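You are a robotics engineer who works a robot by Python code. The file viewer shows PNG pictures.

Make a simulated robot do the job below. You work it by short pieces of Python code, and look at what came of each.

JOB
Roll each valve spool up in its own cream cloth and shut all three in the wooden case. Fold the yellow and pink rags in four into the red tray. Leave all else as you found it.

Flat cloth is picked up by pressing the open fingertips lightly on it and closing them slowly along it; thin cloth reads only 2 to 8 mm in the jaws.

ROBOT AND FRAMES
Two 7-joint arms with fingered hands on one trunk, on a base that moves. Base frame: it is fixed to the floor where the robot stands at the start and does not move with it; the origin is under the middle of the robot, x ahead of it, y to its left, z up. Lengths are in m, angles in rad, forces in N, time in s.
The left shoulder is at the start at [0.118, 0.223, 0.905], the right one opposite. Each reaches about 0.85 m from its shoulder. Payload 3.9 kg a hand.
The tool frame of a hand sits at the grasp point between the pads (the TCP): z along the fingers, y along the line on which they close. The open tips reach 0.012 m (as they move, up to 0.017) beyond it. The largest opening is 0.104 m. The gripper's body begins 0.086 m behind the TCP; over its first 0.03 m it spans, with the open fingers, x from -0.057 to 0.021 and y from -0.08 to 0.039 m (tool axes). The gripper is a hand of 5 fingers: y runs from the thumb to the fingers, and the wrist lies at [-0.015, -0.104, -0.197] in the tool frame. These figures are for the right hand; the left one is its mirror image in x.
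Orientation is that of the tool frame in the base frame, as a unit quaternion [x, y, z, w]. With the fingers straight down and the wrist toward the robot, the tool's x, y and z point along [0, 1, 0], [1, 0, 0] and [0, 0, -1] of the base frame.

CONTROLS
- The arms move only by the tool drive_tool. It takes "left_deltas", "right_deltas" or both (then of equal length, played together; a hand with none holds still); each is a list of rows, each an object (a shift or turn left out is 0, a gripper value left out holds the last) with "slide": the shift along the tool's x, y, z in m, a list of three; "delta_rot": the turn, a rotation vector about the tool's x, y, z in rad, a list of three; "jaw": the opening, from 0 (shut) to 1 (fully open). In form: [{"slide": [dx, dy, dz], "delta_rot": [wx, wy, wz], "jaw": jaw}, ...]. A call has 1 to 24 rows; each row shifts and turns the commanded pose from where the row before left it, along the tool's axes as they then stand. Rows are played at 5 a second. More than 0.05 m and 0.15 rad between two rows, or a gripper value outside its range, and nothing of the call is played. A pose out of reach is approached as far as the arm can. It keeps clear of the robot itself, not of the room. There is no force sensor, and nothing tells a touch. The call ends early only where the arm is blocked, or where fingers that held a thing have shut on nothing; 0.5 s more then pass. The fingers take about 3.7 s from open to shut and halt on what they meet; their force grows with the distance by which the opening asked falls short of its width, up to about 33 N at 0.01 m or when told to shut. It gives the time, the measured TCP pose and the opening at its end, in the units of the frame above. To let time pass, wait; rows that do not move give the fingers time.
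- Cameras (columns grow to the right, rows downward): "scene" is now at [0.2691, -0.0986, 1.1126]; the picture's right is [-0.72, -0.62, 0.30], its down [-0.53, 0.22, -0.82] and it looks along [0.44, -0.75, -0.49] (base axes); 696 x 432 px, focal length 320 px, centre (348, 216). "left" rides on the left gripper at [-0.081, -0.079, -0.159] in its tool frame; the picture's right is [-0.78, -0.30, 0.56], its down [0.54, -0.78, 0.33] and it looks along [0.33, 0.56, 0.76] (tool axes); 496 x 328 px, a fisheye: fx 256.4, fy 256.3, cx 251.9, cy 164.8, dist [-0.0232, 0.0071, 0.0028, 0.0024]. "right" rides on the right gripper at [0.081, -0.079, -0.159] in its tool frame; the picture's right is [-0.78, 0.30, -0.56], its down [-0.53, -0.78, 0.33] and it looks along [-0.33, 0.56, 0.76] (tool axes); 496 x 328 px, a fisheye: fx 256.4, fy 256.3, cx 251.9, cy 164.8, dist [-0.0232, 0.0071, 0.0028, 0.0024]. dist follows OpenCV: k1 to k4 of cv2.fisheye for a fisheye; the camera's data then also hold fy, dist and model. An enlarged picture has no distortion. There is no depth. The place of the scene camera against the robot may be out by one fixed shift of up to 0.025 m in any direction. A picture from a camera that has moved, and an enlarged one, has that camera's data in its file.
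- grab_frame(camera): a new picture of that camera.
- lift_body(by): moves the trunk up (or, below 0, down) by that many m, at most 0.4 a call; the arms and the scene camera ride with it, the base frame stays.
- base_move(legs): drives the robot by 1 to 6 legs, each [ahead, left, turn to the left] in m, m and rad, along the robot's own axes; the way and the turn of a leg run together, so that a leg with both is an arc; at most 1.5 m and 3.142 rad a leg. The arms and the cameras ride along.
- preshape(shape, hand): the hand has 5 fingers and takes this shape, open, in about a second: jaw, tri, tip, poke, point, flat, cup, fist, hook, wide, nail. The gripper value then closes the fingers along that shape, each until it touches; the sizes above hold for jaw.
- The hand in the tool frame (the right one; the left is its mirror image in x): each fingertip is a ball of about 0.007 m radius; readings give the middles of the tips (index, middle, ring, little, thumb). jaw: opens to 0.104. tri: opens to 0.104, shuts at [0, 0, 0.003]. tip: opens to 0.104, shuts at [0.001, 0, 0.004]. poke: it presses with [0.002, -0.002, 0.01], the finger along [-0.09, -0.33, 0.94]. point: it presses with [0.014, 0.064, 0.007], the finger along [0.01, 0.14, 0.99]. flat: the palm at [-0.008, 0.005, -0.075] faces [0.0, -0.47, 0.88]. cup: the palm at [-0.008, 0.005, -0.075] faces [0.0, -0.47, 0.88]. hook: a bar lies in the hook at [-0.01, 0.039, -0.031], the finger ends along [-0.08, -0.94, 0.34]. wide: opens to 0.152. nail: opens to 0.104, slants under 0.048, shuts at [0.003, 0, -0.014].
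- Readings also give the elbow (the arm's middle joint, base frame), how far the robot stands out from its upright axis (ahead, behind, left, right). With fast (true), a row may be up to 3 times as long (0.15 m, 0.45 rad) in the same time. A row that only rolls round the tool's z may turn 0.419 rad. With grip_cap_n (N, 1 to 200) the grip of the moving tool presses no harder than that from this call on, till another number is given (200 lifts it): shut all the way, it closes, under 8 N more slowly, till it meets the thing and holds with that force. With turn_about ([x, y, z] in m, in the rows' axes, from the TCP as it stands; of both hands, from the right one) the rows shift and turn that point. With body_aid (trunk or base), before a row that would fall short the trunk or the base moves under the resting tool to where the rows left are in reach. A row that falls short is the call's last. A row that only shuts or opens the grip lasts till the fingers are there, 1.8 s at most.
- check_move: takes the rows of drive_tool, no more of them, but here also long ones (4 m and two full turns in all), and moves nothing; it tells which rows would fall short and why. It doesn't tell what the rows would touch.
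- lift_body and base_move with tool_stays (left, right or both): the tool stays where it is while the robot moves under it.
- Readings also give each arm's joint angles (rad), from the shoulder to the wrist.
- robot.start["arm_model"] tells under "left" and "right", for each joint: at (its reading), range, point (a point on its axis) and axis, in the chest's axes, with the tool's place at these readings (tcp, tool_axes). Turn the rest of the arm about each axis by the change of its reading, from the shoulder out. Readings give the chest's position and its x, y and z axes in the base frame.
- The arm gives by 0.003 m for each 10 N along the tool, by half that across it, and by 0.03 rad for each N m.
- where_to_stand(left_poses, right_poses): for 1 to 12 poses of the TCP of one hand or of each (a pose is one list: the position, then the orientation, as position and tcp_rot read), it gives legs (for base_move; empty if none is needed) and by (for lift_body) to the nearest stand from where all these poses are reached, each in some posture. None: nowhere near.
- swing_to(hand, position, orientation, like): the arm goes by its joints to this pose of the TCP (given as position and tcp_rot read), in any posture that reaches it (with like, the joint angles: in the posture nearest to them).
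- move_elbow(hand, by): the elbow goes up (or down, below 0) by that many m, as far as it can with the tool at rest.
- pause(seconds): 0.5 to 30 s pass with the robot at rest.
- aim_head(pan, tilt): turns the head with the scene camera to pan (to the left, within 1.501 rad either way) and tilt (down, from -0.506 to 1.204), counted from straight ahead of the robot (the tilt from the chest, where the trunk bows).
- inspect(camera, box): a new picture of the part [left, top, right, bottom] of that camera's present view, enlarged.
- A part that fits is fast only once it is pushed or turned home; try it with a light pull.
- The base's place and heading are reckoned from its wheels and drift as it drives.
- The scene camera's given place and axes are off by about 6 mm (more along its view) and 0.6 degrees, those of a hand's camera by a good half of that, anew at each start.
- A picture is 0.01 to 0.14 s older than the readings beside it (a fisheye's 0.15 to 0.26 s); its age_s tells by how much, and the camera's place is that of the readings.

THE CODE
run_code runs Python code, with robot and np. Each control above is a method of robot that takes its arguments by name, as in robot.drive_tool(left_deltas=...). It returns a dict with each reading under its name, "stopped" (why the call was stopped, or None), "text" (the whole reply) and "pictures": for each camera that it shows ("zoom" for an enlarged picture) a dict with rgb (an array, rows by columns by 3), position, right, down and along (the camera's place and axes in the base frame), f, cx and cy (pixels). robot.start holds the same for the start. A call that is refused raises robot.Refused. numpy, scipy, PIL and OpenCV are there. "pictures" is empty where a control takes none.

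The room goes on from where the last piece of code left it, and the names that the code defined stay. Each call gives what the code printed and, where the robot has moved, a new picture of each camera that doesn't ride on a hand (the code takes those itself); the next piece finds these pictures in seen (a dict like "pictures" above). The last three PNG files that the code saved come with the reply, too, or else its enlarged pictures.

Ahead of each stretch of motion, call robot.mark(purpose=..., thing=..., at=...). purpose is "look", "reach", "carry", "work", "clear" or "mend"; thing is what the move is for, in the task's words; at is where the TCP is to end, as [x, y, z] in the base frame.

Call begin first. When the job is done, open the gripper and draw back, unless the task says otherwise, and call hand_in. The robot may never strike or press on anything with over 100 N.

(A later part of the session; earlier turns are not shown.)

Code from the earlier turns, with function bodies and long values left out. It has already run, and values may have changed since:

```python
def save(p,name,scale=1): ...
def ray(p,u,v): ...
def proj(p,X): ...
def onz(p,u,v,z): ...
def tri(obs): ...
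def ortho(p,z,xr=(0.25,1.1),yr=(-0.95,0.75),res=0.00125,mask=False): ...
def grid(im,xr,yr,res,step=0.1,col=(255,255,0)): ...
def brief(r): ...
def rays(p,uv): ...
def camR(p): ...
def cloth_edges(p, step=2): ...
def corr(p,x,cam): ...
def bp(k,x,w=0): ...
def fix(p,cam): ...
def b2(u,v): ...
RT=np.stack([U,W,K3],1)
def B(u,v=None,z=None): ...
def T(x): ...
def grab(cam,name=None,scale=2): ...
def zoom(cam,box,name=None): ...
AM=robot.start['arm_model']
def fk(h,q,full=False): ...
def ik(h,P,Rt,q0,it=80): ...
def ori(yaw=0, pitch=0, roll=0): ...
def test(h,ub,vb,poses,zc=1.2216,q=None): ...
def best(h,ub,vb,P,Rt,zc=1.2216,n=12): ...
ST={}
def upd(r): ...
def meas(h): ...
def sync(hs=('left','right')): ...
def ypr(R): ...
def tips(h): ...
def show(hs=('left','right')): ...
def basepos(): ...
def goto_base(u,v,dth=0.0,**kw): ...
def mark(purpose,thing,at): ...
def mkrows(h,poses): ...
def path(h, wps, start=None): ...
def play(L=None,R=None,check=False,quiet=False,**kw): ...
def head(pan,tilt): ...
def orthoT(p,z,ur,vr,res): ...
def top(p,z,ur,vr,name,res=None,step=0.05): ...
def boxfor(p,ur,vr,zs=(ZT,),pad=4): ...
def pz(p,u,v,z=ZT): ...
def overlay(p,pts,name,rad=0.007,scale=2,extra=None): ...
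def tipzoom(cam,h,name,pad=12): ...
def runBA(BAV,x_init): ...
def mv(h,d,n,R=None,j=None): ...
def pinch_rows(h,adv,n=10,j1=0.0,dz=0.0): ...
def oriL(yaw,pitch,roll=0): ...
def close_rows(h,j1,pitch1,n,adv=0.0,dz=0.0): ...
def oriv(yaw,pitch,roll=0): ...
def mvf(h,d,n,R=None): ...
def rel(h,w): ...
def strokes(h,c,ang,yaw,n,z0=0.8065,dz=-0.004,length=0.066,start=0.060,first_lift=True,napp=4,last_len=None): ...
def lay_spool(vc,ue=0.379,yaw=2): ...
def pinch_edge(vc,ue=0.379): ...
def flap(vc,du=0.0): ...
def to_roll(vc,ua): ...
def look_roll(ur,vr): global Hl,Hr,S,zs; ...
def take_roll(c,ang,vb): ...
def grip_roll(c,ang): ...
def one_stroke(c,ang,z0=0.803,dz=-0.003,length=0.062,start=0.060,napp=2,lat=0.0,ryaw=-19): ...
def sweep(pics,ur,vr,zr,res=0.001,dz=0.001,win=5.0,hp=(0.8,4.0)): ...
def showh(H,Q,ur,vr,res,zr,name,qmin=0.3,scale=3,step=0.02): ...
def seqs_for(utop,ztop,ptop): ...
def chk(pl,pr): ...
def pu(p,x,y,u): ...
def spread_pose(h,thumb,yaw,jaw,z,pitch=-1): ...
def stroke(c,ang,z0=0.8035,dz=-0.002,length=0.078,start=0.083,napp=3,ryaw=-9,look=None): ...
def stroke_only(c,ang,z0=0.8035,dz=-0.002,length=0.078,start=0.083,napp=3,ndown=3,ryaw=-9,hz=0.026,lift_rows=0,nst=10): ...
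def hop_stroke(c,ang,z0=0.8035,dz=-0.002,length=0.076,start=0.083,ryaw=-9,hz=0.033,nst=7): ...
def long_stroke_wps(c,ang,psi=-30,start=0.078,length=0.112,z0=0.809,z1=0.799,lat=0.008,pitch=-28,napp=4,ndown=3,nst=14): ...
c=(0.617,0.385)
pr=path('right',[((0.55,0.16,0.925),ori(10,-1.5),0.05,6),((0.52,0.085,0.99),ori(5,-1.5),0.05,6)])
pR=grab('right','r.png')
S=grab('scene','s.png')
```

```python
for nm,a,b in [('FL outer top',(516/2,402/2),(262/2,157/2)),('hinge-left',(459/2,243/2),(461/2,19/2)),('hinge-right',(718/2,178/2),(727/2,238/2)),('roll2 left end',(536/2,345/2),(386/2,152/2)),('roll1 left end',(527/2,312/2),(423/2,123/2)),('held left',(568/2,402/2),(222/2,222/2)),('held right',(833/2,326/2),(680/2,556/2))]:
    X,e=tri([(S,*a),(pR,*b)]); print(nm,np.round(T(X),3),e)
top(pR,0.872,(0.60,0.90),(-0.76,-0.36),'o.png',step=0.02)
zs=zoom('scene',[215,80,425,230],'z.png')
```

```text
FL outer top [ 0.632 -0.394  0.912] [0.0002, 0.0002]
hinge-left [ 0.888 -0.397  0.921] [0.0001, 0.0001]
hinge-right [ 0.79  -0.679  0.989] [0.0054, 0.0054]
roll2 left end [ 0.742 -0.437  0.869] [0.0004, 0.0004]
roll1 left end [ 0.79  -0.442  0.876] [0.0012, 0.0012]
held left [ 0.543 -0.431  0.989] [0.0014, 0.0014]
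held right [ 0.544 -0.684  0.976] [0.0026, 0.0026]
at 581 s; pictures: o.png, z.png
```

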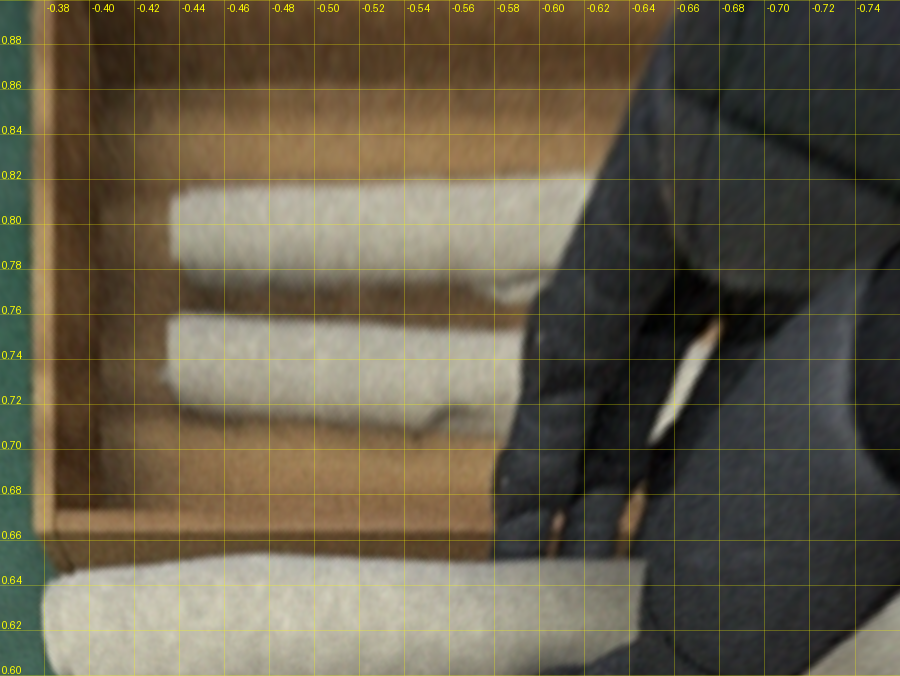

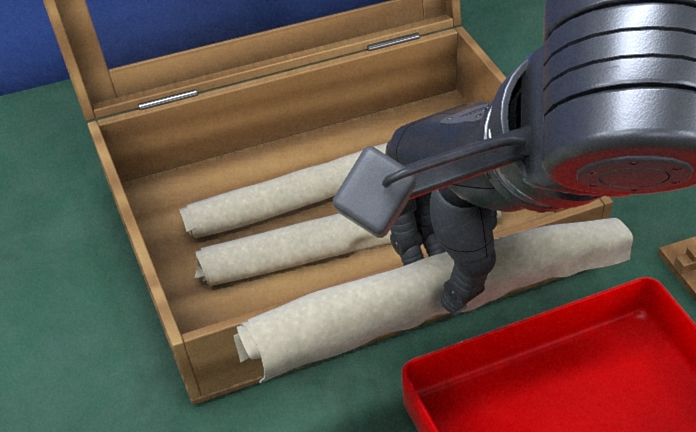

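```python
mark('carry','rolled spool into the wooden case',(0.686,-0.56,0.877))
pr=path('right',[((0.665,-0.559,0.972),oriv(4.5,6),0.05,6),((0.689,-0.56,0.93),oriv(4.5,13),0.05,4),((0.686,-0.56,0.888),oriv(4.5,14),0.05,5)])
r=play(R=pr,check=True)
if 'every row' in r['text']:
    play(R=pr); print(np.round(tips('right'),4))
    pR=grab('right','r.png'); zs=zoom('scene',[235,90,405,215],'z.png')
```

```text
right rows 15 max step 0.028 rot 0.038
every row is in reach
right fingertips at the last pose, as now bent (base frame): [[0.774, -0.448, 0.879], [0.778, -0.465, 0.88], [0.779, -0.481, 0.882], [0.786, -0.495, 0.895], [0.742, -0.462, 0.89]]
right P [ 0.6864 -0.5594  0.8898] ypr [ 4.8 13.6  1.4] gap 0.0235 dev [0.4 0.6 1.8] [ 0.3 -0.4  0.1] q [1.194, 0.691, -1.316, 1.405, 1.047, -1.178, 0.665] elbow [ 0.39 -0.76  1.13]
t 584.2 stopped None
[[ 0.7043 -0.5522  0.882 ]
 [ 0.705  -0.5688  0.8821]
 [ 0.704  -0.5852  0.8841]
 [ 0.7095 -0.5997  0.8963]
 [ 0.6709 -0.5606  0.8915]]
at 584 s; pictures: scene, r.png, z.png
```

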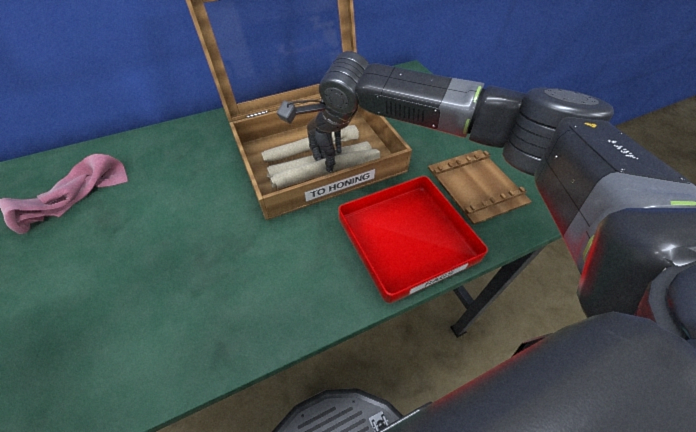

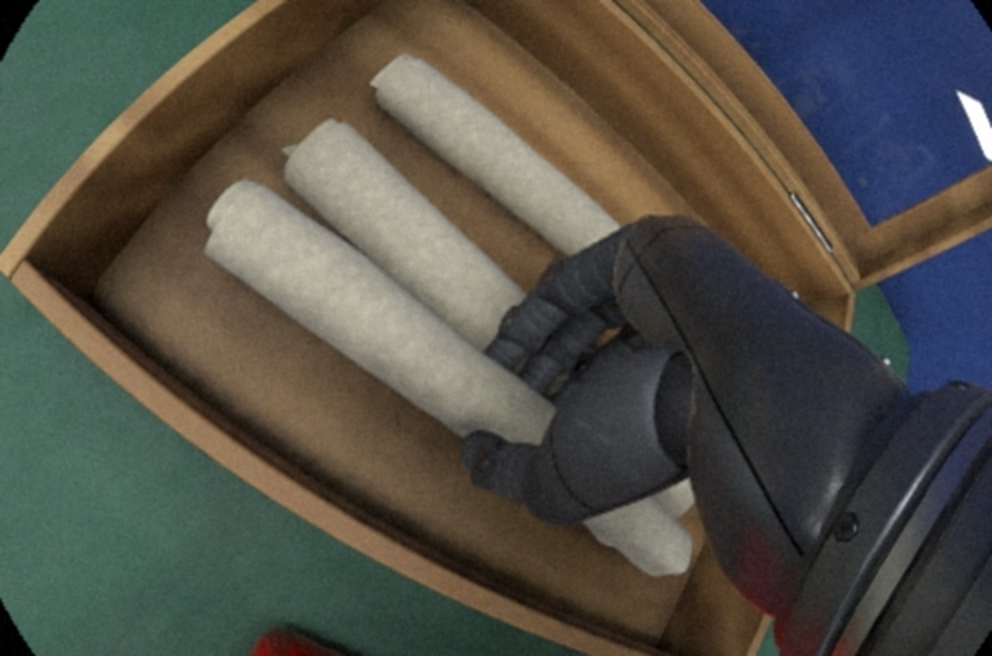

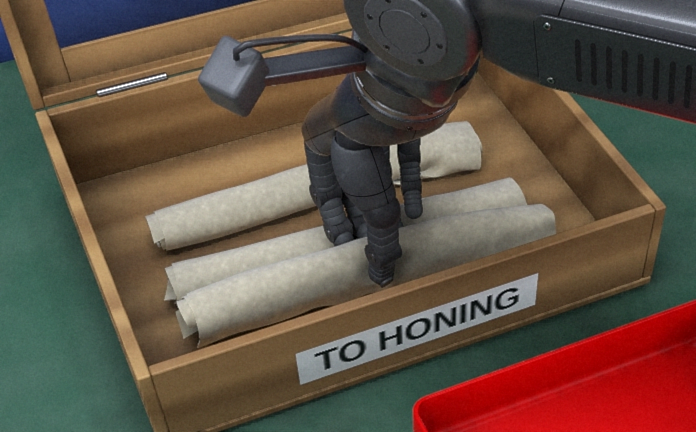

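```python
pr=path('right',[((0.678,-0.56,0.8725),oriv(4.5,12),0.05,4)])
play(R=pr); print(np.round(tips('right'),4))
mark('clear','rolled spool',(0.68,-0.56,0.96))
pr=path('right',[((0.678,-0.56,0.8725),oriv(4.5,12),0.22,1),((0.678,-0.56,0.873),oriv(4.5,12),0.35,4),((0.681,-0.56,0.91),oriv(4.5,12),0.37,4),((0.68,-0.56,0.96),oriv(3,4),0.45,4)])
play(R=pr)
pR=grab('right','r.png'); zs=zoom('scene',[215,80,425,230],'z.png')
```

```text
right P [ 0.6783 -0.5601  0.8743] ypr [ 4.7 11.5  1. ] gap 0.022 dev [ 0.3 -0.1  1.8] [ 0.  -0.5  0.1] q [1.169, 0.723, -1.351, 1.464, 0.993, -1.122, 0.724] elbow [ 0.38 -0.77  1.12]
t 585.5 stopped None
[[ 0.6965 -0.5529  0.8671]
 [ 0.6975 -0.5691  0.8669]
 [ 0.6961 -0.5859  0.8693]
 [ 0.7011 -0.6004  0.8818]
 [ 0.6627 -0.5603  0.874 ]]
right P [ 0.6799 -0.5602  0.9596] ypr [2.9 3.9 0.2] gap 0.0464 dev [-0.1 -0.2 -0.4] [ 0.  -0.1 -0.1] q [1.25, 0.805, -1.281, 1.665, 0.934, -1.225, 0.833] elbow [ 0.37 -0.79  1.15]
t 589.3 stopped None
at 589 s; pictures: scene, r.png, z.png
```

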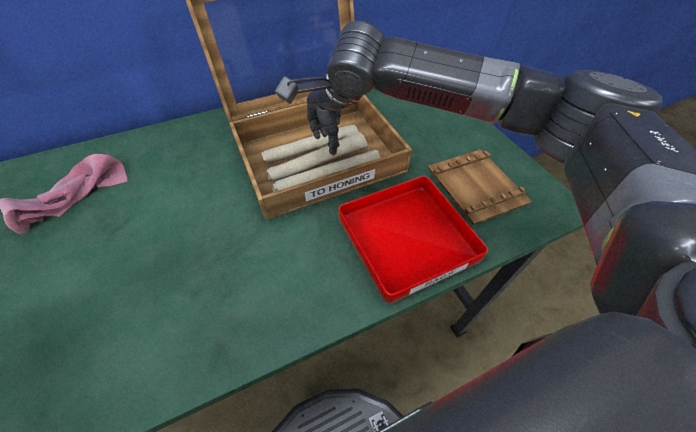

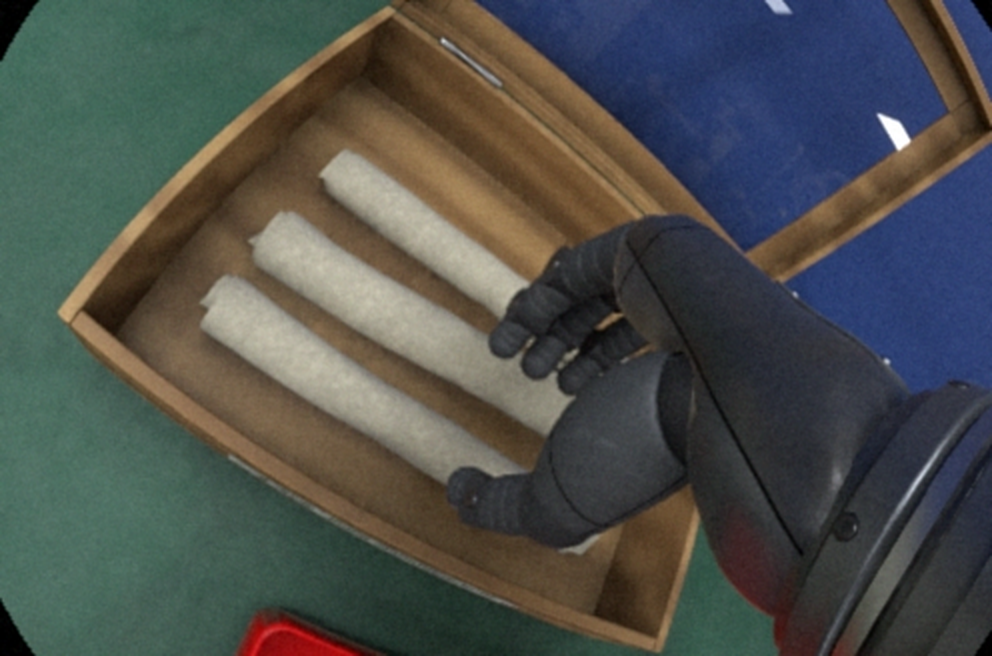

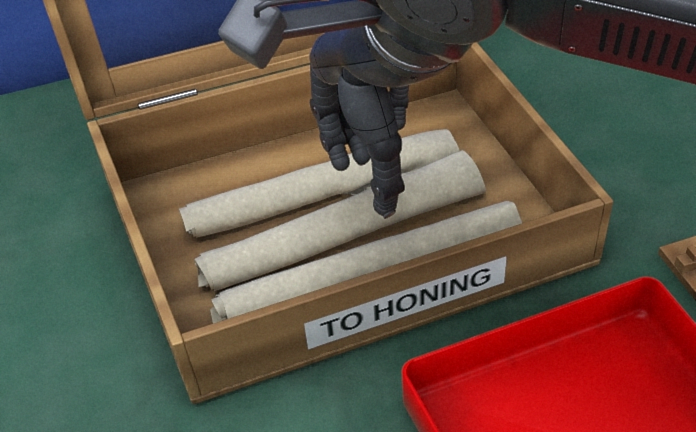

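```python
mark('look','lid of the wooden case',(0.68,-0.56,0.96))
head(-0.25,0.62)
S=grab('scene','s.png'); pL=grab('left','l.png'); pR=grab('right')
zs=zoom('scene',boxfor(S,(0.85,1.0),(-0.76,-0.36),(0.9,1.22)),'z.png')
```

```text
at 591 s; pictures: scene, s.png, l.png, z.png
```

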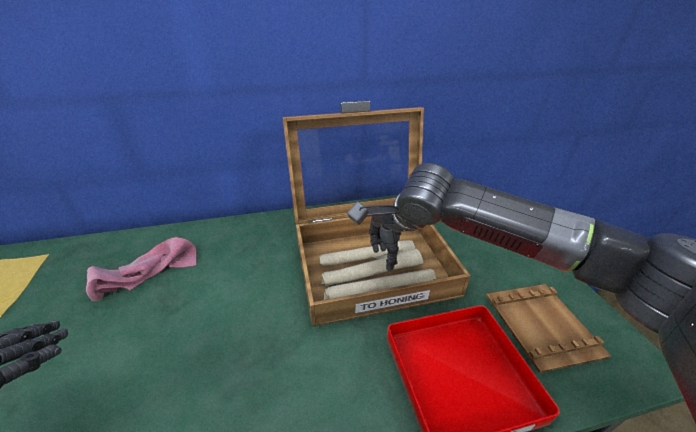

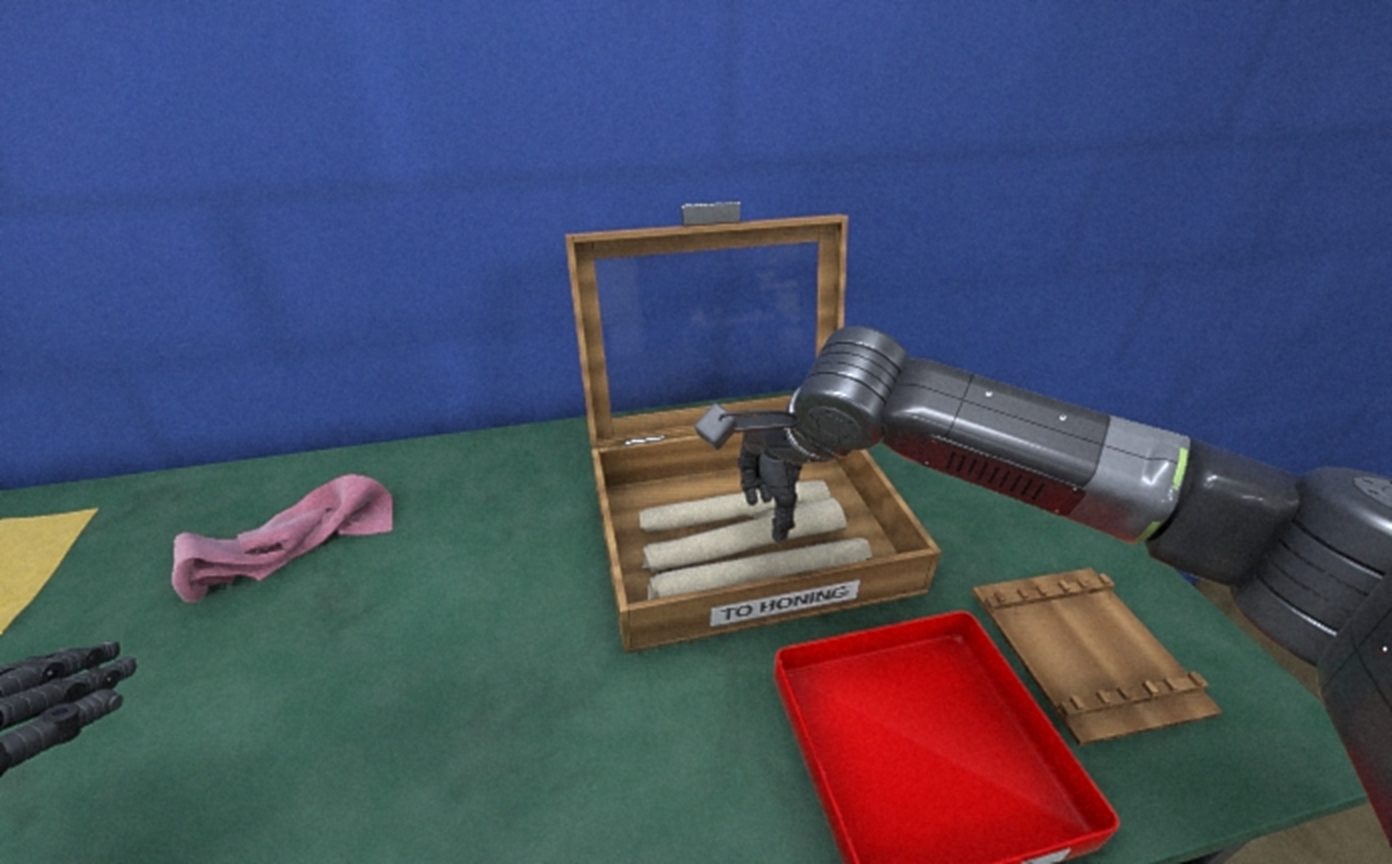

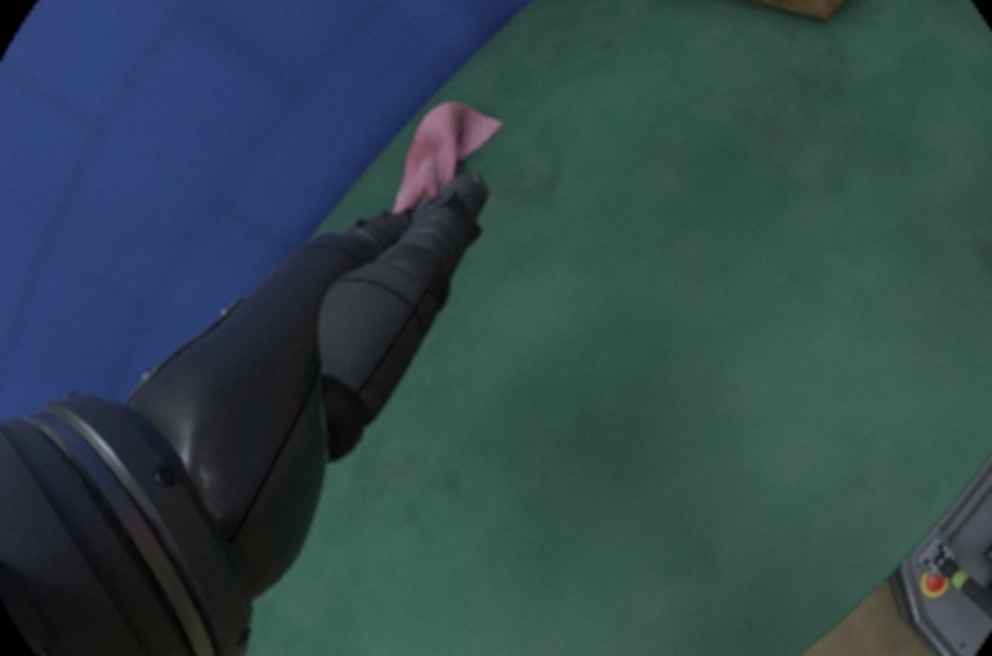

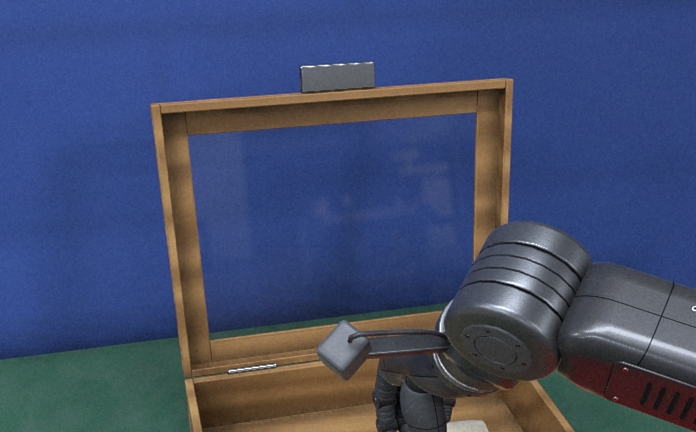

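```python
def pv(p,x,y,v):
    o,d=ray(p,x,y); o=T(o); d=RT.T@d
    return o+d*(v-o[1])/d[1]
def rayT(p,x,y):
    o,d=ray(p,x,y); return T(o),RT.T@d
print('FL top',np.round(pz(S,619/2,607/2,0.915),3),'FR top',np.round(pz(S,940/2,551/2,0.915),3),'FL bot',np.round(pz(S,625/2,651/2,0.852),3),'FR bot',np.round(pz(S,931/2,589/2,0.852),3))
for nm,a,b in [('FL',(619/2,607/2),(59/2,316/2)),('FR',(940/2,551/2),(662/2,651/2)),('BL',(592/2,449/2),(390/2,5/2))]:
    X,e=tri([(S,*a),(pR,*b)]); print(nm,np.round(T(X),4),e)
# lid corners: distance from the hinge = case depth
from scipy.optimize import least_squares
for nm,xy in [('lid TL',(151,106)),('lid TR',(513,80)),('tab TL',(301,67)),('tab TR',(374,63)),('tab BL',(302,92)),('tab BR',(375,88)),('hinge L',(228,371)),('hinge L2',(277,366))]:
    o,d=rayT(zs,*xy); print(nm,[np.round(o+d*(u-o[0])/d[0],3) for u in (0.89,0.92,0.95)])
```

```text
FL top [ 0.636 -0.396  0.915] FR top [ 0.632 -0.739  0.915] FL bot [ 0.63  -0.397  0.852] FR bot [ 0.632 -0.744  0.852]
FL [ 0.6272 -0.3967  0.924 ] [0.002, 0.002]
FR [ 0.6277 -0.7349  0.9214] [0.001, 0.001]
BL [ 0.8855 -0.3959  0.9214] [0.0009, 0.0009]
lid TL [array([ 0.89 , -0.394,  1.192]), array([ 0.92 , -0.395,  1.182]), array([ 0.95 , -0.396,  1.172])]
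lid TR [array([ 0.89 , -0.705,  1.192]), array([ 0.92 , -0.72 ,  1.182]), array([ 0.95 , -0.735,  1.171])]
tab TL [array([ 0.89 , -0.516,  1.215]), array([ 0.92 , -0.523,  1.206]), array([ 0.95 , -0.529,  1.197])]
tab TR [array([ 0.89 , -0.578,  1.214]), array([ 0.92 , -0.587,  1.205]), array([ 0.95 , -0.596,  1.196])]
tab BL [array([ 0.89 , -0.517,  1.195]), array([ 0.92 , -0.524,  1.185]), array([ 0.95 , -0.53 ,  1.174])]
tab BR [array([ 0.89 , -0.58 ,  1.194]), array([ 0.92 , -0.589,  1.183]), array([ 0.95 , -0.598,  1.173])]
hinge L [array([ 0.89, -0.44,  0.92]), array([ 0.92 , -0.443,  0.897]), array([ 0.95 , -0.446,  0.875])]
hinge L2 [array([ 0.89 , -0.49 ,  0.918]), array([ 0.92 , -0.495,  0.895]), array([ 0.95 , -0.5  ,  0.872])]
at 591 s; pictures: none, as the robot has not moved
```

```python
H=np.array([0.887,0.922]); VT=-0.565
def lidpt(th,r,n):
    t=np.radians(th); er=np.array([-np.cos(t),np.sin(t)]); en=np.array([np.sin(t),np.cos(t)])
    q=H+r*er+n*en; return np.array([q[0],VT,q[1]])
sync(['right'])
for p0 in (5,-5,-12):
    w=[((0.76,VT,1.11),ori(0,-5),0.4,7),((0.87,VT,1.235),ori(0,p0-3),0.4,6),((0.96,VT,1.235),ori(0,p0),0.4,5),(lidpt(104,0.272,0.008),ori(0,p0),0.3,4)]
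    for th,pt in [(90,-8),(70,-20),(45,-38),(20,-50),(0,-55)]: w.append((lidpt(th,0.272,0.008),ori(0,pt),0.3,4))
    print(p0); r=play(R=path('right',w),check=True)
```

```text
5
right rows 42 max step 0.033 rot 0.084
right hand would fall short: row 6, 7, 8, 9, 10, 11, 12, 13 (row 6: the arm is stretched; short by 0.012 m and 0.017 rad; another posture of the arm reaches the last pose; with body_aid the robot looks for a place from which the rows are in reach)
right fingertips at the last pose, as now bent (base frame): [[0.707, -0.464, 0.953], [0.71, -0.481, 0.953], [0.71, -0.498, 0.955], [0.703, -0.514, 0.964], [0.673, -0.475, 0.903]]
-5
right rows 42 max step 0.033 rot 0.084
right hand would fall short: row 7, 8, 9, 10, 11, 12, 13 (row 7: joint 4 at its end (1 is at the shoulder); short by 0.02 m and 0.0 rad; another posture of the arm reaches the last pose; with body_aid the robot looks for a place from which the rows are in reach)
right fingertips at the last pose, as now bent (base frame): [[0.707, -0.464, 0.953], [0.71, -0.481, 0.953], [0.71, -0.498, 0.955], [0.703, -0.514, 0.964], [0.672, -0.476, 0.903]]
-12
right rows 42 max step 0.033 rot 0.084
right hand would fall short: row 8, 9, 10, 11, 12, 13 (row 8: the arm is stretched; short by 0.041 m and 0.017 rad; another posture of the arm reaches the last pose; with body_aid the robot looks for a place from which the rows are in reach)
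right fingertips at the last pose, as now bent (base frame): [[0.707, -0.464, 0.953], [0.71, -0.481, 0.953], [0.71, -0.498, 0.955], [0.703, -0.514, 0.964], [0.673, -0.476, 0.903]]
at 591 s; pictures: scene
```

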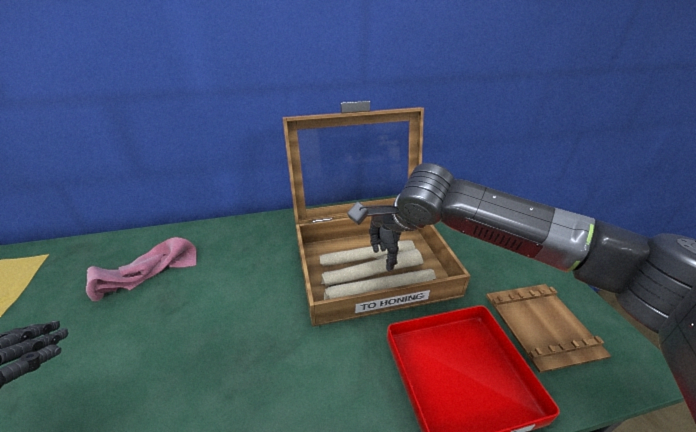

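```python
print(ST['stands out'],ST['chest position'],ST['chest axes'],ST['trunk travel left (down, up)'])
m=AM['right']; print(np.round(m['point'],3)); print(m['range'])
ub,vb=0.1292,-0.3476
for pt in (-15,-25,-30,-35,-45):
  for P in [(0.95,VT,1.17),(0.955,VT,1.21)]:
    o=best('right',ub,vb,P,ori(0,pt),n=6); print(pt,P,'err %.4f'%o[2],np.round(o[3],2))
```

```text
[0.62, 0.34, 0.62, 0.52] [0.147, -0.326, 1.2222] [[0.9897, 0.1427, -0.0128], [-0.1427, 0.9898, -0.0006], [0.0125, 0.0025, 0.9999]] [-0.337, 0.054]
[[ 0.038 -0.152  0.   ]
 [ 0.038 -0.221  0.   ]
 [-0.015 -0.3    0.026]
 [-0.131 -0.484  0.103]
 [-0.103 -0.498  0.197]
 [-0.022 -0.493  0.385]
 [ 0.026 -0.493  0.358]]
[[-1.15192, 2.96706], [-0.40143, 2.56563], [-2.56563, 2.56563], [0.03491, 2.51327], [-2.86234, 2.86234], [-2.00713, 2.00713], [-3.00197, 3.00197]]
-15 (0.95, -0.565, 1.17) err 0.0356 [ 1.59  0.12 -0.74  0.36  0.62 -0.95  0.16]
-15 (0.955, -0.565, 1.21) err 0.0501 [ 1.67  0.15 -1.01  0.36  0.85 -0.96  0.2 ]
-25 (0.95, -0.565, 1.17) err 0.0057 [ 1.63  0.11 -0.99  0.25  0.87 -0.69  0.15]
-25 (0.955, -0.565, 1.21) err 0.0191 [ 1.69  0.19 -1.29  0.39  1.07 -0.73  0.28]
-30 (0.95, -0.565, 1.17) err 0.0000 [ 1.53  0.17 -0.81  0.44  0.62 -0.68  0.25]
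-30 (0.955, -0.565, 1.21) err 0.0023 [ 1.69  0.07 -0.87  0.15  0.81 -0.62  0.08]
-35 (0.95, -0.565, 1.17) err 0.0000 [ 1.44  0.23 -0.8   0.62  0.51 -0.65  0.37]
-35 (0.955, -0.565, 1.21) err 0.0000 [ 1.58  0.2  -0.93  0.48  0.67 -0.63  0.32]
-45 (0.95, -0.565, 1.17) err 0.0000 [ 1.38  0.33 -0.96  0.8   0.3  -0.51  0.73]
-45 (0.955, -0.565, 1.21) err 0.0000 [ 1.46  0.3  -0.95  0.73  0.4  -0.53  0.62]
at 591 s; pictures: none, as the robot has not moved
```

```python
mark('reach','tab of the case lid',(0.948,VT,1.162))
pr=path('right',[((0.74,VT,1.08),ori(0,-18),0.5,6),((0.83,VT,1.185),ori(0,-33),0.5,5),((0.895,VT,1.205),ori(0,-37),0.5,4)])
r=play(R=pr,check=True)
if 'every row' in r['text']:
    play(R=pr); pR=grab('right','r.png'); S=grab('scene'); 
    zs=zoom('scene',boxfor(S,(0.88,1.0),(-0.64,-0.48),(1.13,1.25)),'z.png')
    uv=proj(pR,np.array([B(0.96,VT,1.18)]))[0]; zr=zoom('right',[uv[0]-70,uv[1]-60,uv[0]+70,uv[1]+60],'zr.png')
```

```text
right rows 15 max step 0.031 rot 0.085
every row is in reach
right fingertips at the last pose, as now bent (base frame): [[0.99, -0.423, 1.22], [0.993, -0.44, 1.22], [0.994, -0.457, 1.223], [0.99, -0.472, 1.235], [0.942, -0.436, 1.184]]
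right P [ 0.8942 -0.5657  1.2054] ypr [  0.2 -36.8  -0.1] gap 0.051 dev [-0.8 -0.7  0.4] [-0.1  0.2  0.2] q [1.534, 0.525, -1.183, 1.103, 0.597, -0.791, 0.759] elbow [ 0.43 -0.71  1.22]
t 594.9 stopped None
at 595 s; pictures: scene, r.png, z.png, zr.png
```

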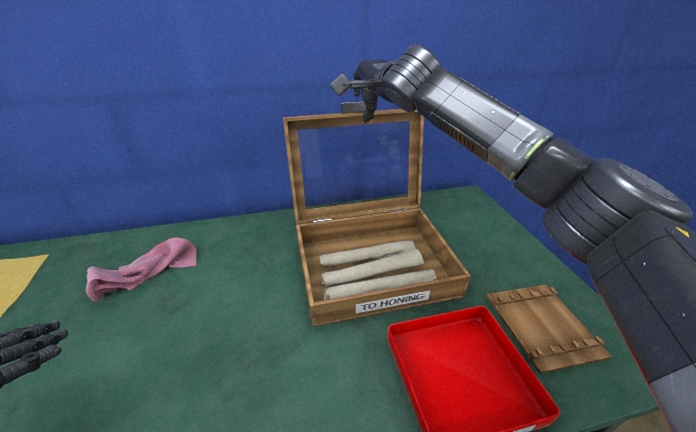

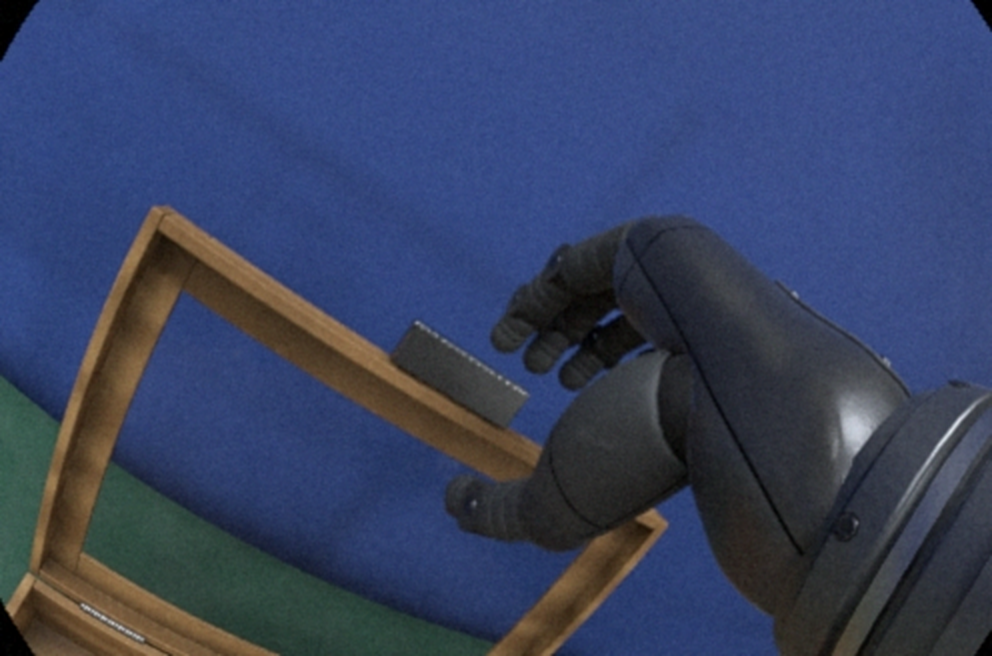

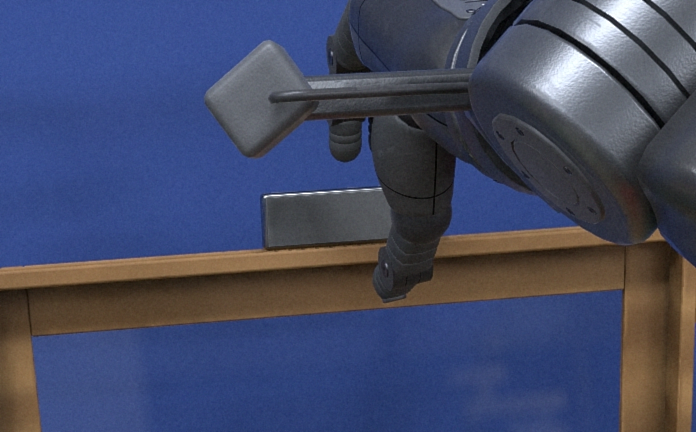

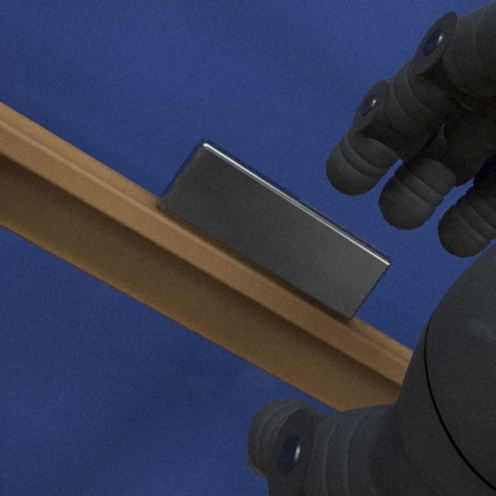

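```python
def tolid(X,th=104):
    t=np.radians(th); d=np.array([X[0],X[2]])-H
    return round(d@np.array([-np.cos(t),np.sin(t)]),4), round(d@np.array([np.sin(t),np.cos(t)]),4), round(X[1],4)
for nm,obs in [('tab TL front',[(zs,264,197),(zr,205,146)]),('tab BL front',[(zs,266,248),(zr,166,208)]),('lid TL',[(S,283.5,118.5),(pR,153/2,209/2)]),('lid TR',[(S,423.5,108.5),(pR,666/2,524/2)])]:
    X,e=tri(obs); X=T(X); print(nm,np.round(X,4),e,tolid(X))
for nm,xy,r in [('TL',(205,146),0.283),('TR',(389,265),0.283),('BL',(166,208),0.259),('BR',(352,320),0.259),('TL back',(198,143),0.283),('BL back',(158,204),0.259)]:
    o,d=rayT(zr,*xy)
    print(nm,[tolid(o+d*s) for s in (0.23,0.24,0.25,0.26,0.27)])
```

```text
tab TL front [ 0.9921 -0.5396  1.1827] [0.0007, 0.0007] (np.float64(0.2784), np.float64(0.0389), np.float64(-0.5396))
tab BL front [ 0.9744 -0.5374  1.1654] [0.0015, 0.0015] (np.float64(0.2573), np.float64(0.026), np.float64(-0.5374))
lid TL [ 0.9506 -0.3964  1.172 ] [0.0012, 0.0012] (np.float64(0.2579), np.float64(0.0012), np.float64(-0.3964))
lid TR [ 0.9461 -0.7323  1.174 ] [0.0019, 0.0019] (np.float64(0.2588), np.float64(-0.0036), np.float64(-0.7323))
TL [(np.float64(0.2848), np.float64(-0.0061), np.float64(-0.5313)), (np.float64(0.2834), np.float64(0.0036), np.float64(-0.5332)), (np.float64(0.282), np.float64(0.0133), np.float64(-0.5352)), (np.float64(0.2806), np.float64(0.023), np.float64(-0.5371)), (np.float64(0.2792), np.float64(0.0327), np.float64(-0.539))]
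TR [(np.float64(0.2873), np.float64(-0.025), np.float64(-0.5877)), (np.float64(0.286), np.float64(-0.0161), np.float64(-0.5921)), (np.float64(0.2847), np.float64(-0.0072), np.float64(-0.5965)), (np.float64(0.2834), np.float64(0.0017), np.float64(-0.6008)), (np.float64(0.2821), np.float64(0.0106), np.float64(-0.6052))]
BL [(np.float64(0.2655), np.float64(-0.0098), np.float64(-0.5315)), (np.float64(0.2633), np.float64(-0.0002), np.float64(-0.5335)), (np.float64(0.2611), np.float64(0.0093), np.float64(-0.5354)), (np.float64(0.2588), np.float64(0.0189), np.float64(-0.5374)), (np.float64(0.2566), np.float64(0.0284), np.float64(-0.5393))]
BR [(np.float64(0.2697), np.float64(-0.0279), np.float64(-0.5869)), (np.float64(0.2676), np.float64(-0.0191), np.float64(-0.5912)), (np.float64(0.2656), np.float64(-0.0103), np.float64(-0.5956)), (np.float64(0.2635), np.float64(-0.0016), np.float64(-0.5999)), (np.float64(0.2615), np.float64(0.0072), np.float64(-0.6043))]
TL back [(np.float64(0.2844), np.float64(-0.0058), np.float64(-0.5293)), (np.float64(0.283), np.float64(0.0039), np.float64(-0.5312)), (np.float64(0.2815), np.float64(0.0137), np.float64(-0.533)), (np.float64(0.2801), np.float64(0.0234), np.float64(-0.5349)), (np.float64(0.2787), np.float64(0.0331), np.float64(-0.5367))]
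BL back [(np.float64(0.2652), np.float64(-0.0094), np.float64(-0.5292)), (np.float64(0.263), np.float64(0.0002), np.float64(-0.5311)), (np.float64(0.2608), np.float64(0.0097), np.float64(-0.5329)), (np.float64(0.2585), np.float64(0.0193), np.float64(-0.5348)), (np.float64(0.2563), np.float64(0.0289), np.float64(-0.5366))]
at 595 s; pictures: none, as the robot has not moved
```

```python
def tcp_f(P,pt,j):
    R=ori(0,pt); return (np.array(P)-R@np.array([0,0.007+0.052*j,0.004]),R,j)
def tcp_t(P,pt,j):
    R=ori(0,pt); return (np.array(P)-R@np.array([0,-0.008-0.052*j,0.003]),R,j)
VT=-0.563
w=[(*tcp_f((0.975,VT,1.213),-37,0.5),4),(*tcp_f(lidpt(104,0.285,0.025),-37,0.5),2),(*tcp_f(lidpt(104,0.273,0.024),-37,0.48),2)]
pr=path('right',w)
w2=[(*tcp_f(lidpt(101,0.273,0.019),-35,0.44),3),(*tcp_f(lidpt(95,0.273,0.019),-28,0.32),3),(*tcp_f(lidpt(89,0.274,0.019),-21,0.17),4),(*tcp_f(lidpt(88,0.274,0.019),-20,0.125),2)]
pr2=path('right',w2,start=pr[-1])
r=play(R=pr+pr2,check=True)
if 'every row' in r['text']:
    play(R=pr,grip_cap_n=6); print([tolid(t) for t in tips('right')])
    pR=grab('right','r.png')
```

```text
right rows 20 max step 0.018 rot 0.047
every row is in reach
right fingertips at the last pose, as now bent (base frame): [[0.984, -0.422, 1.204], [0.986, -0.439, 1.204], [0.988, -0.456, 1.207], [0.988, -0.471, 1.22], [0.923, -0.437, 1.182]]
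right P [ 0.9481 -0.562   1.1655] ypr [  0.2 -36.8  -0.1] gap 0.0502 dev [-0.3  1.   0.5] [-0.1  0.2  0.2] q [1.524, 0.328, -1.175, 0.686, 0.653, -0.565, 0.602] elbow [ 0.46 -0.65  1.21]
t 597.0 stopped None
[(np.float64(0.2735), np.float64(0.0239), np.float64(-0.5564)), (np.float64(0.2727), np.float64(0.0242), np.float64(-0.5722)), (np.float64(0.2752), np.float64(0.0211), np.float64(-0.5895)), (np.float64(0.2862), np.float64(0.0139), np.float64(-0.605)), (np.float64(0.2238), np.float64(-0.0179), np.float64(-0.5616))]
at 597 s; pictures: scene, r.png
```

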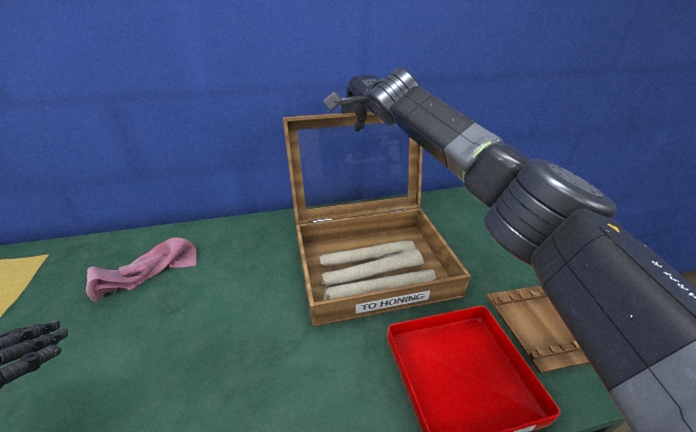

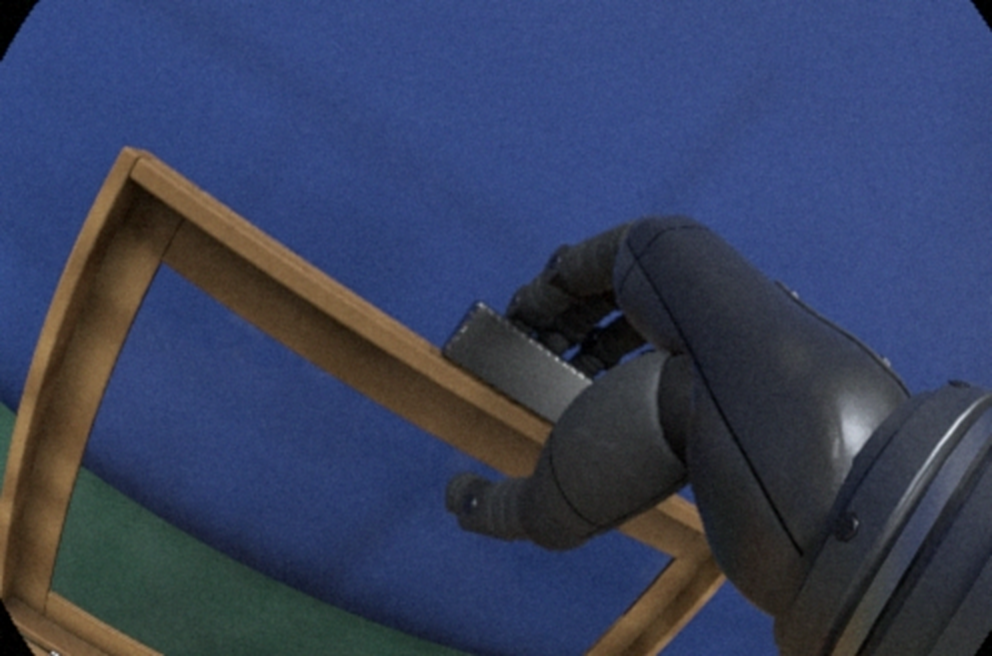

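```python
mark('work','lid of the wooden case, shut',(0.63,VT,0.94))
play(R=pr2,grip_cap_n=6); print([tolid(t,88) for t in tips('right')])
pR=grab('right','r.png'); S=grab('scene'); zs=zoom('scene',boxfor(S,(0.80,0.98),(-0.76,-0.38),(0.9,1.25)),'z.png')
```

```text
right P [ 0.882  -0.5626  1.1965] ypr [ -0.1 -20.1   0.2] gap 0.0299 dev [-0.4  0.4  0.9] [ 0.2 -0.1 -0. ] q [1.641, 0.412, -1.178, 0.871, 0.911, -1.007, 0.482] elbow [ 0.45 -0.68  1.25]
t 600.0 stopped None
[(np.float64(0.2772), np.float64(0.0252), np.float64(-0.5563)), (np.float64(0.2777), np.float64(0.0272), np.float64(-0.5736)), (np.float64(0.283), np.float64(0.0302), np.float64(-0.5905)), (np.float64(0.2937), np.float64(0.0216), np.float64(-0.6052)), (np.float64(0.2676), np.float64(-0.0116), np.float64(-0.5614))]
at 601 s; pictures: scene, r.png, z.png
```

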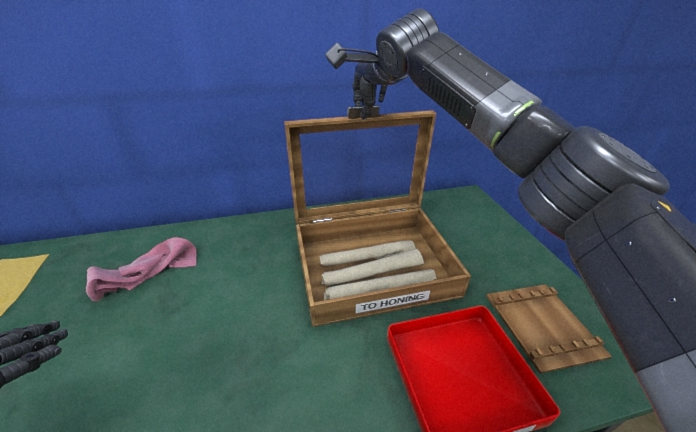

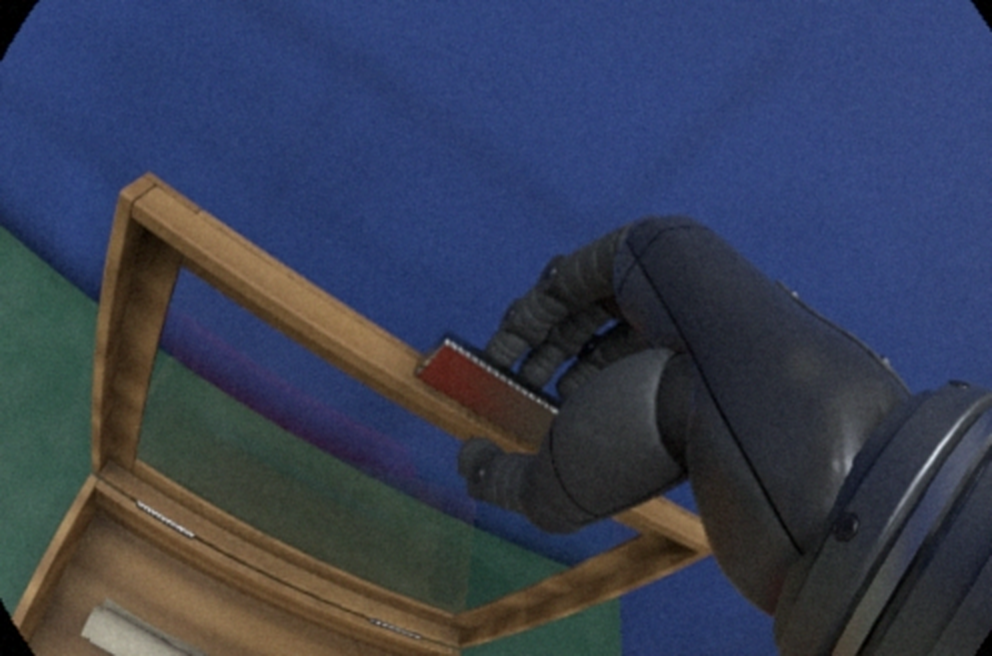

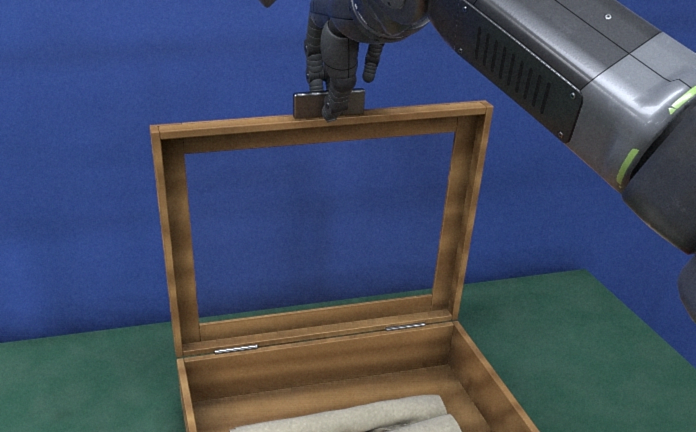

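```python
w=[(*tcp_t(lidpt(86,0.268,-0.004),-20,0.11),3),(*tcp_t(lidpt(78,0.2685,-0.003),-23,0.11),4),(*tcp_t(lidpt(68,0.2685,-0.003),-28,0.11),4)]
play(R=path('right',w),grip_cap_n=10); print([tolid(t,68) for t in tips('right')])
pR=grab('right','r.png'); S=grab('scene'); zs=zoom('scene',boxfor(S,(0.72,0.92),(-0.76,-0.38),(0.9,1.22)),'z.png')
```

```text
right P [ 0.7943 -0.5624  1.1798] ypr [  0.1 -28.    0.1] gap 0.0116 dev [0.  0.6 0.9] [0.  0.  0.1] q [1.504, 0.733, -1.189, 1.559, 0.681, -1.093, 0.874] elbow [ 0.4  -0.77  1.21]
t 604.7 stopped None
[(np.float64(0.2712), np.float64(0.0237), np.float64(-0.5558)), (np.float64(0.2709), np.float64(0.0242), np.float64(-0.5726)), (np.float64(0.2742), np.float64(0.0252), np.float64(-0.5903)), (np.float64(0.2871), np.float64(0.0249), np.float64(-0.6049)), (np.float64(0.2692), np.float64(-0.0028), np.float64(-0.5619))]
at 605 s; pictures: scene, r.png, z.png
```

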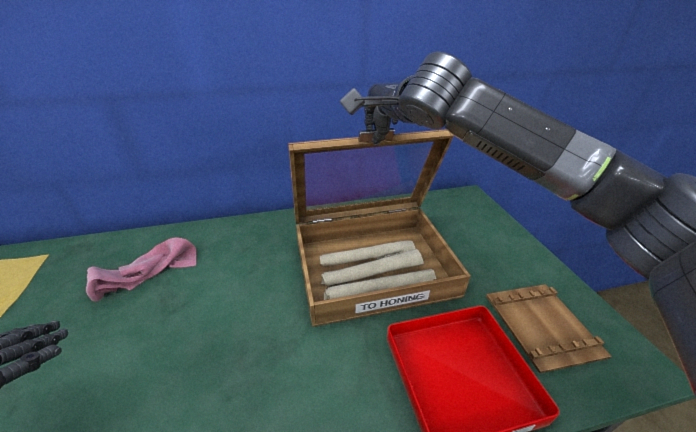

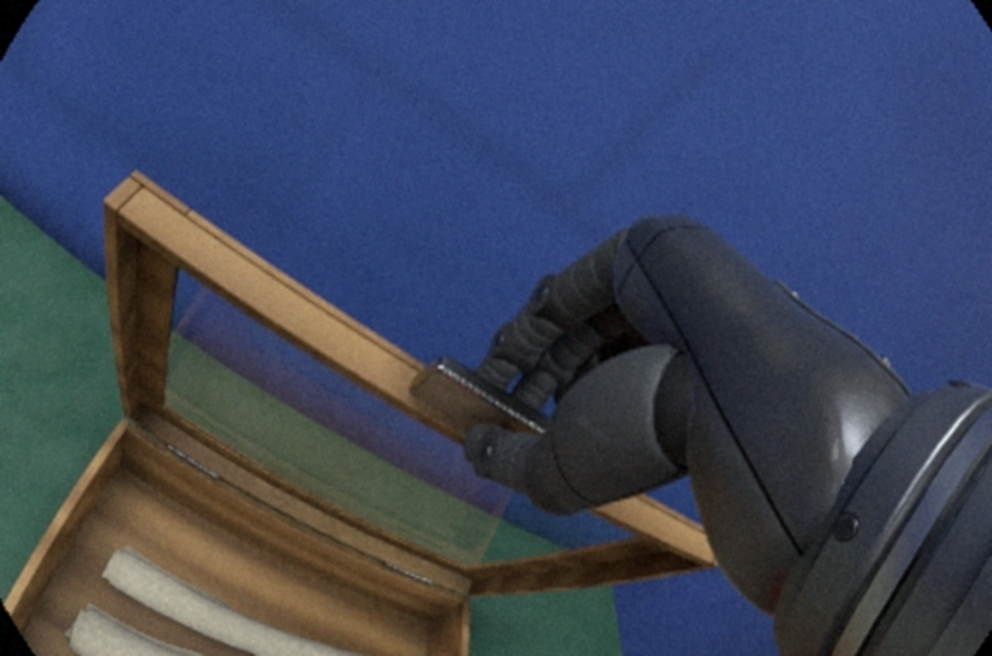

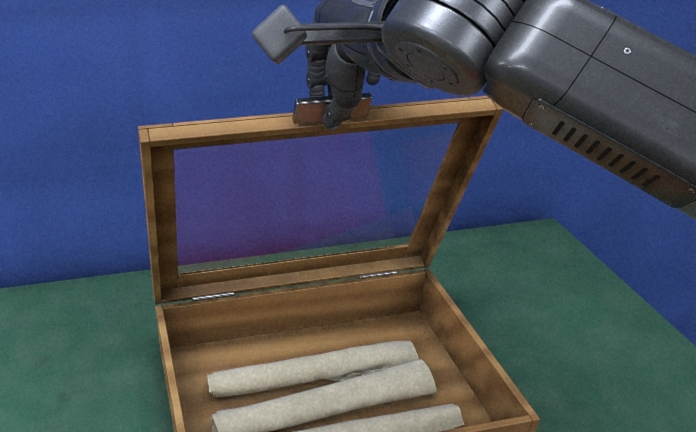

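```python
zs=zoom('scene',[305,225,450,315],'z.png'); top(zs,0.875,(0.62,0.88),(-0.74,-0.39),'o.png',step=0.02)
```

```text
at 605 s; pictures: z.png, o.png
```

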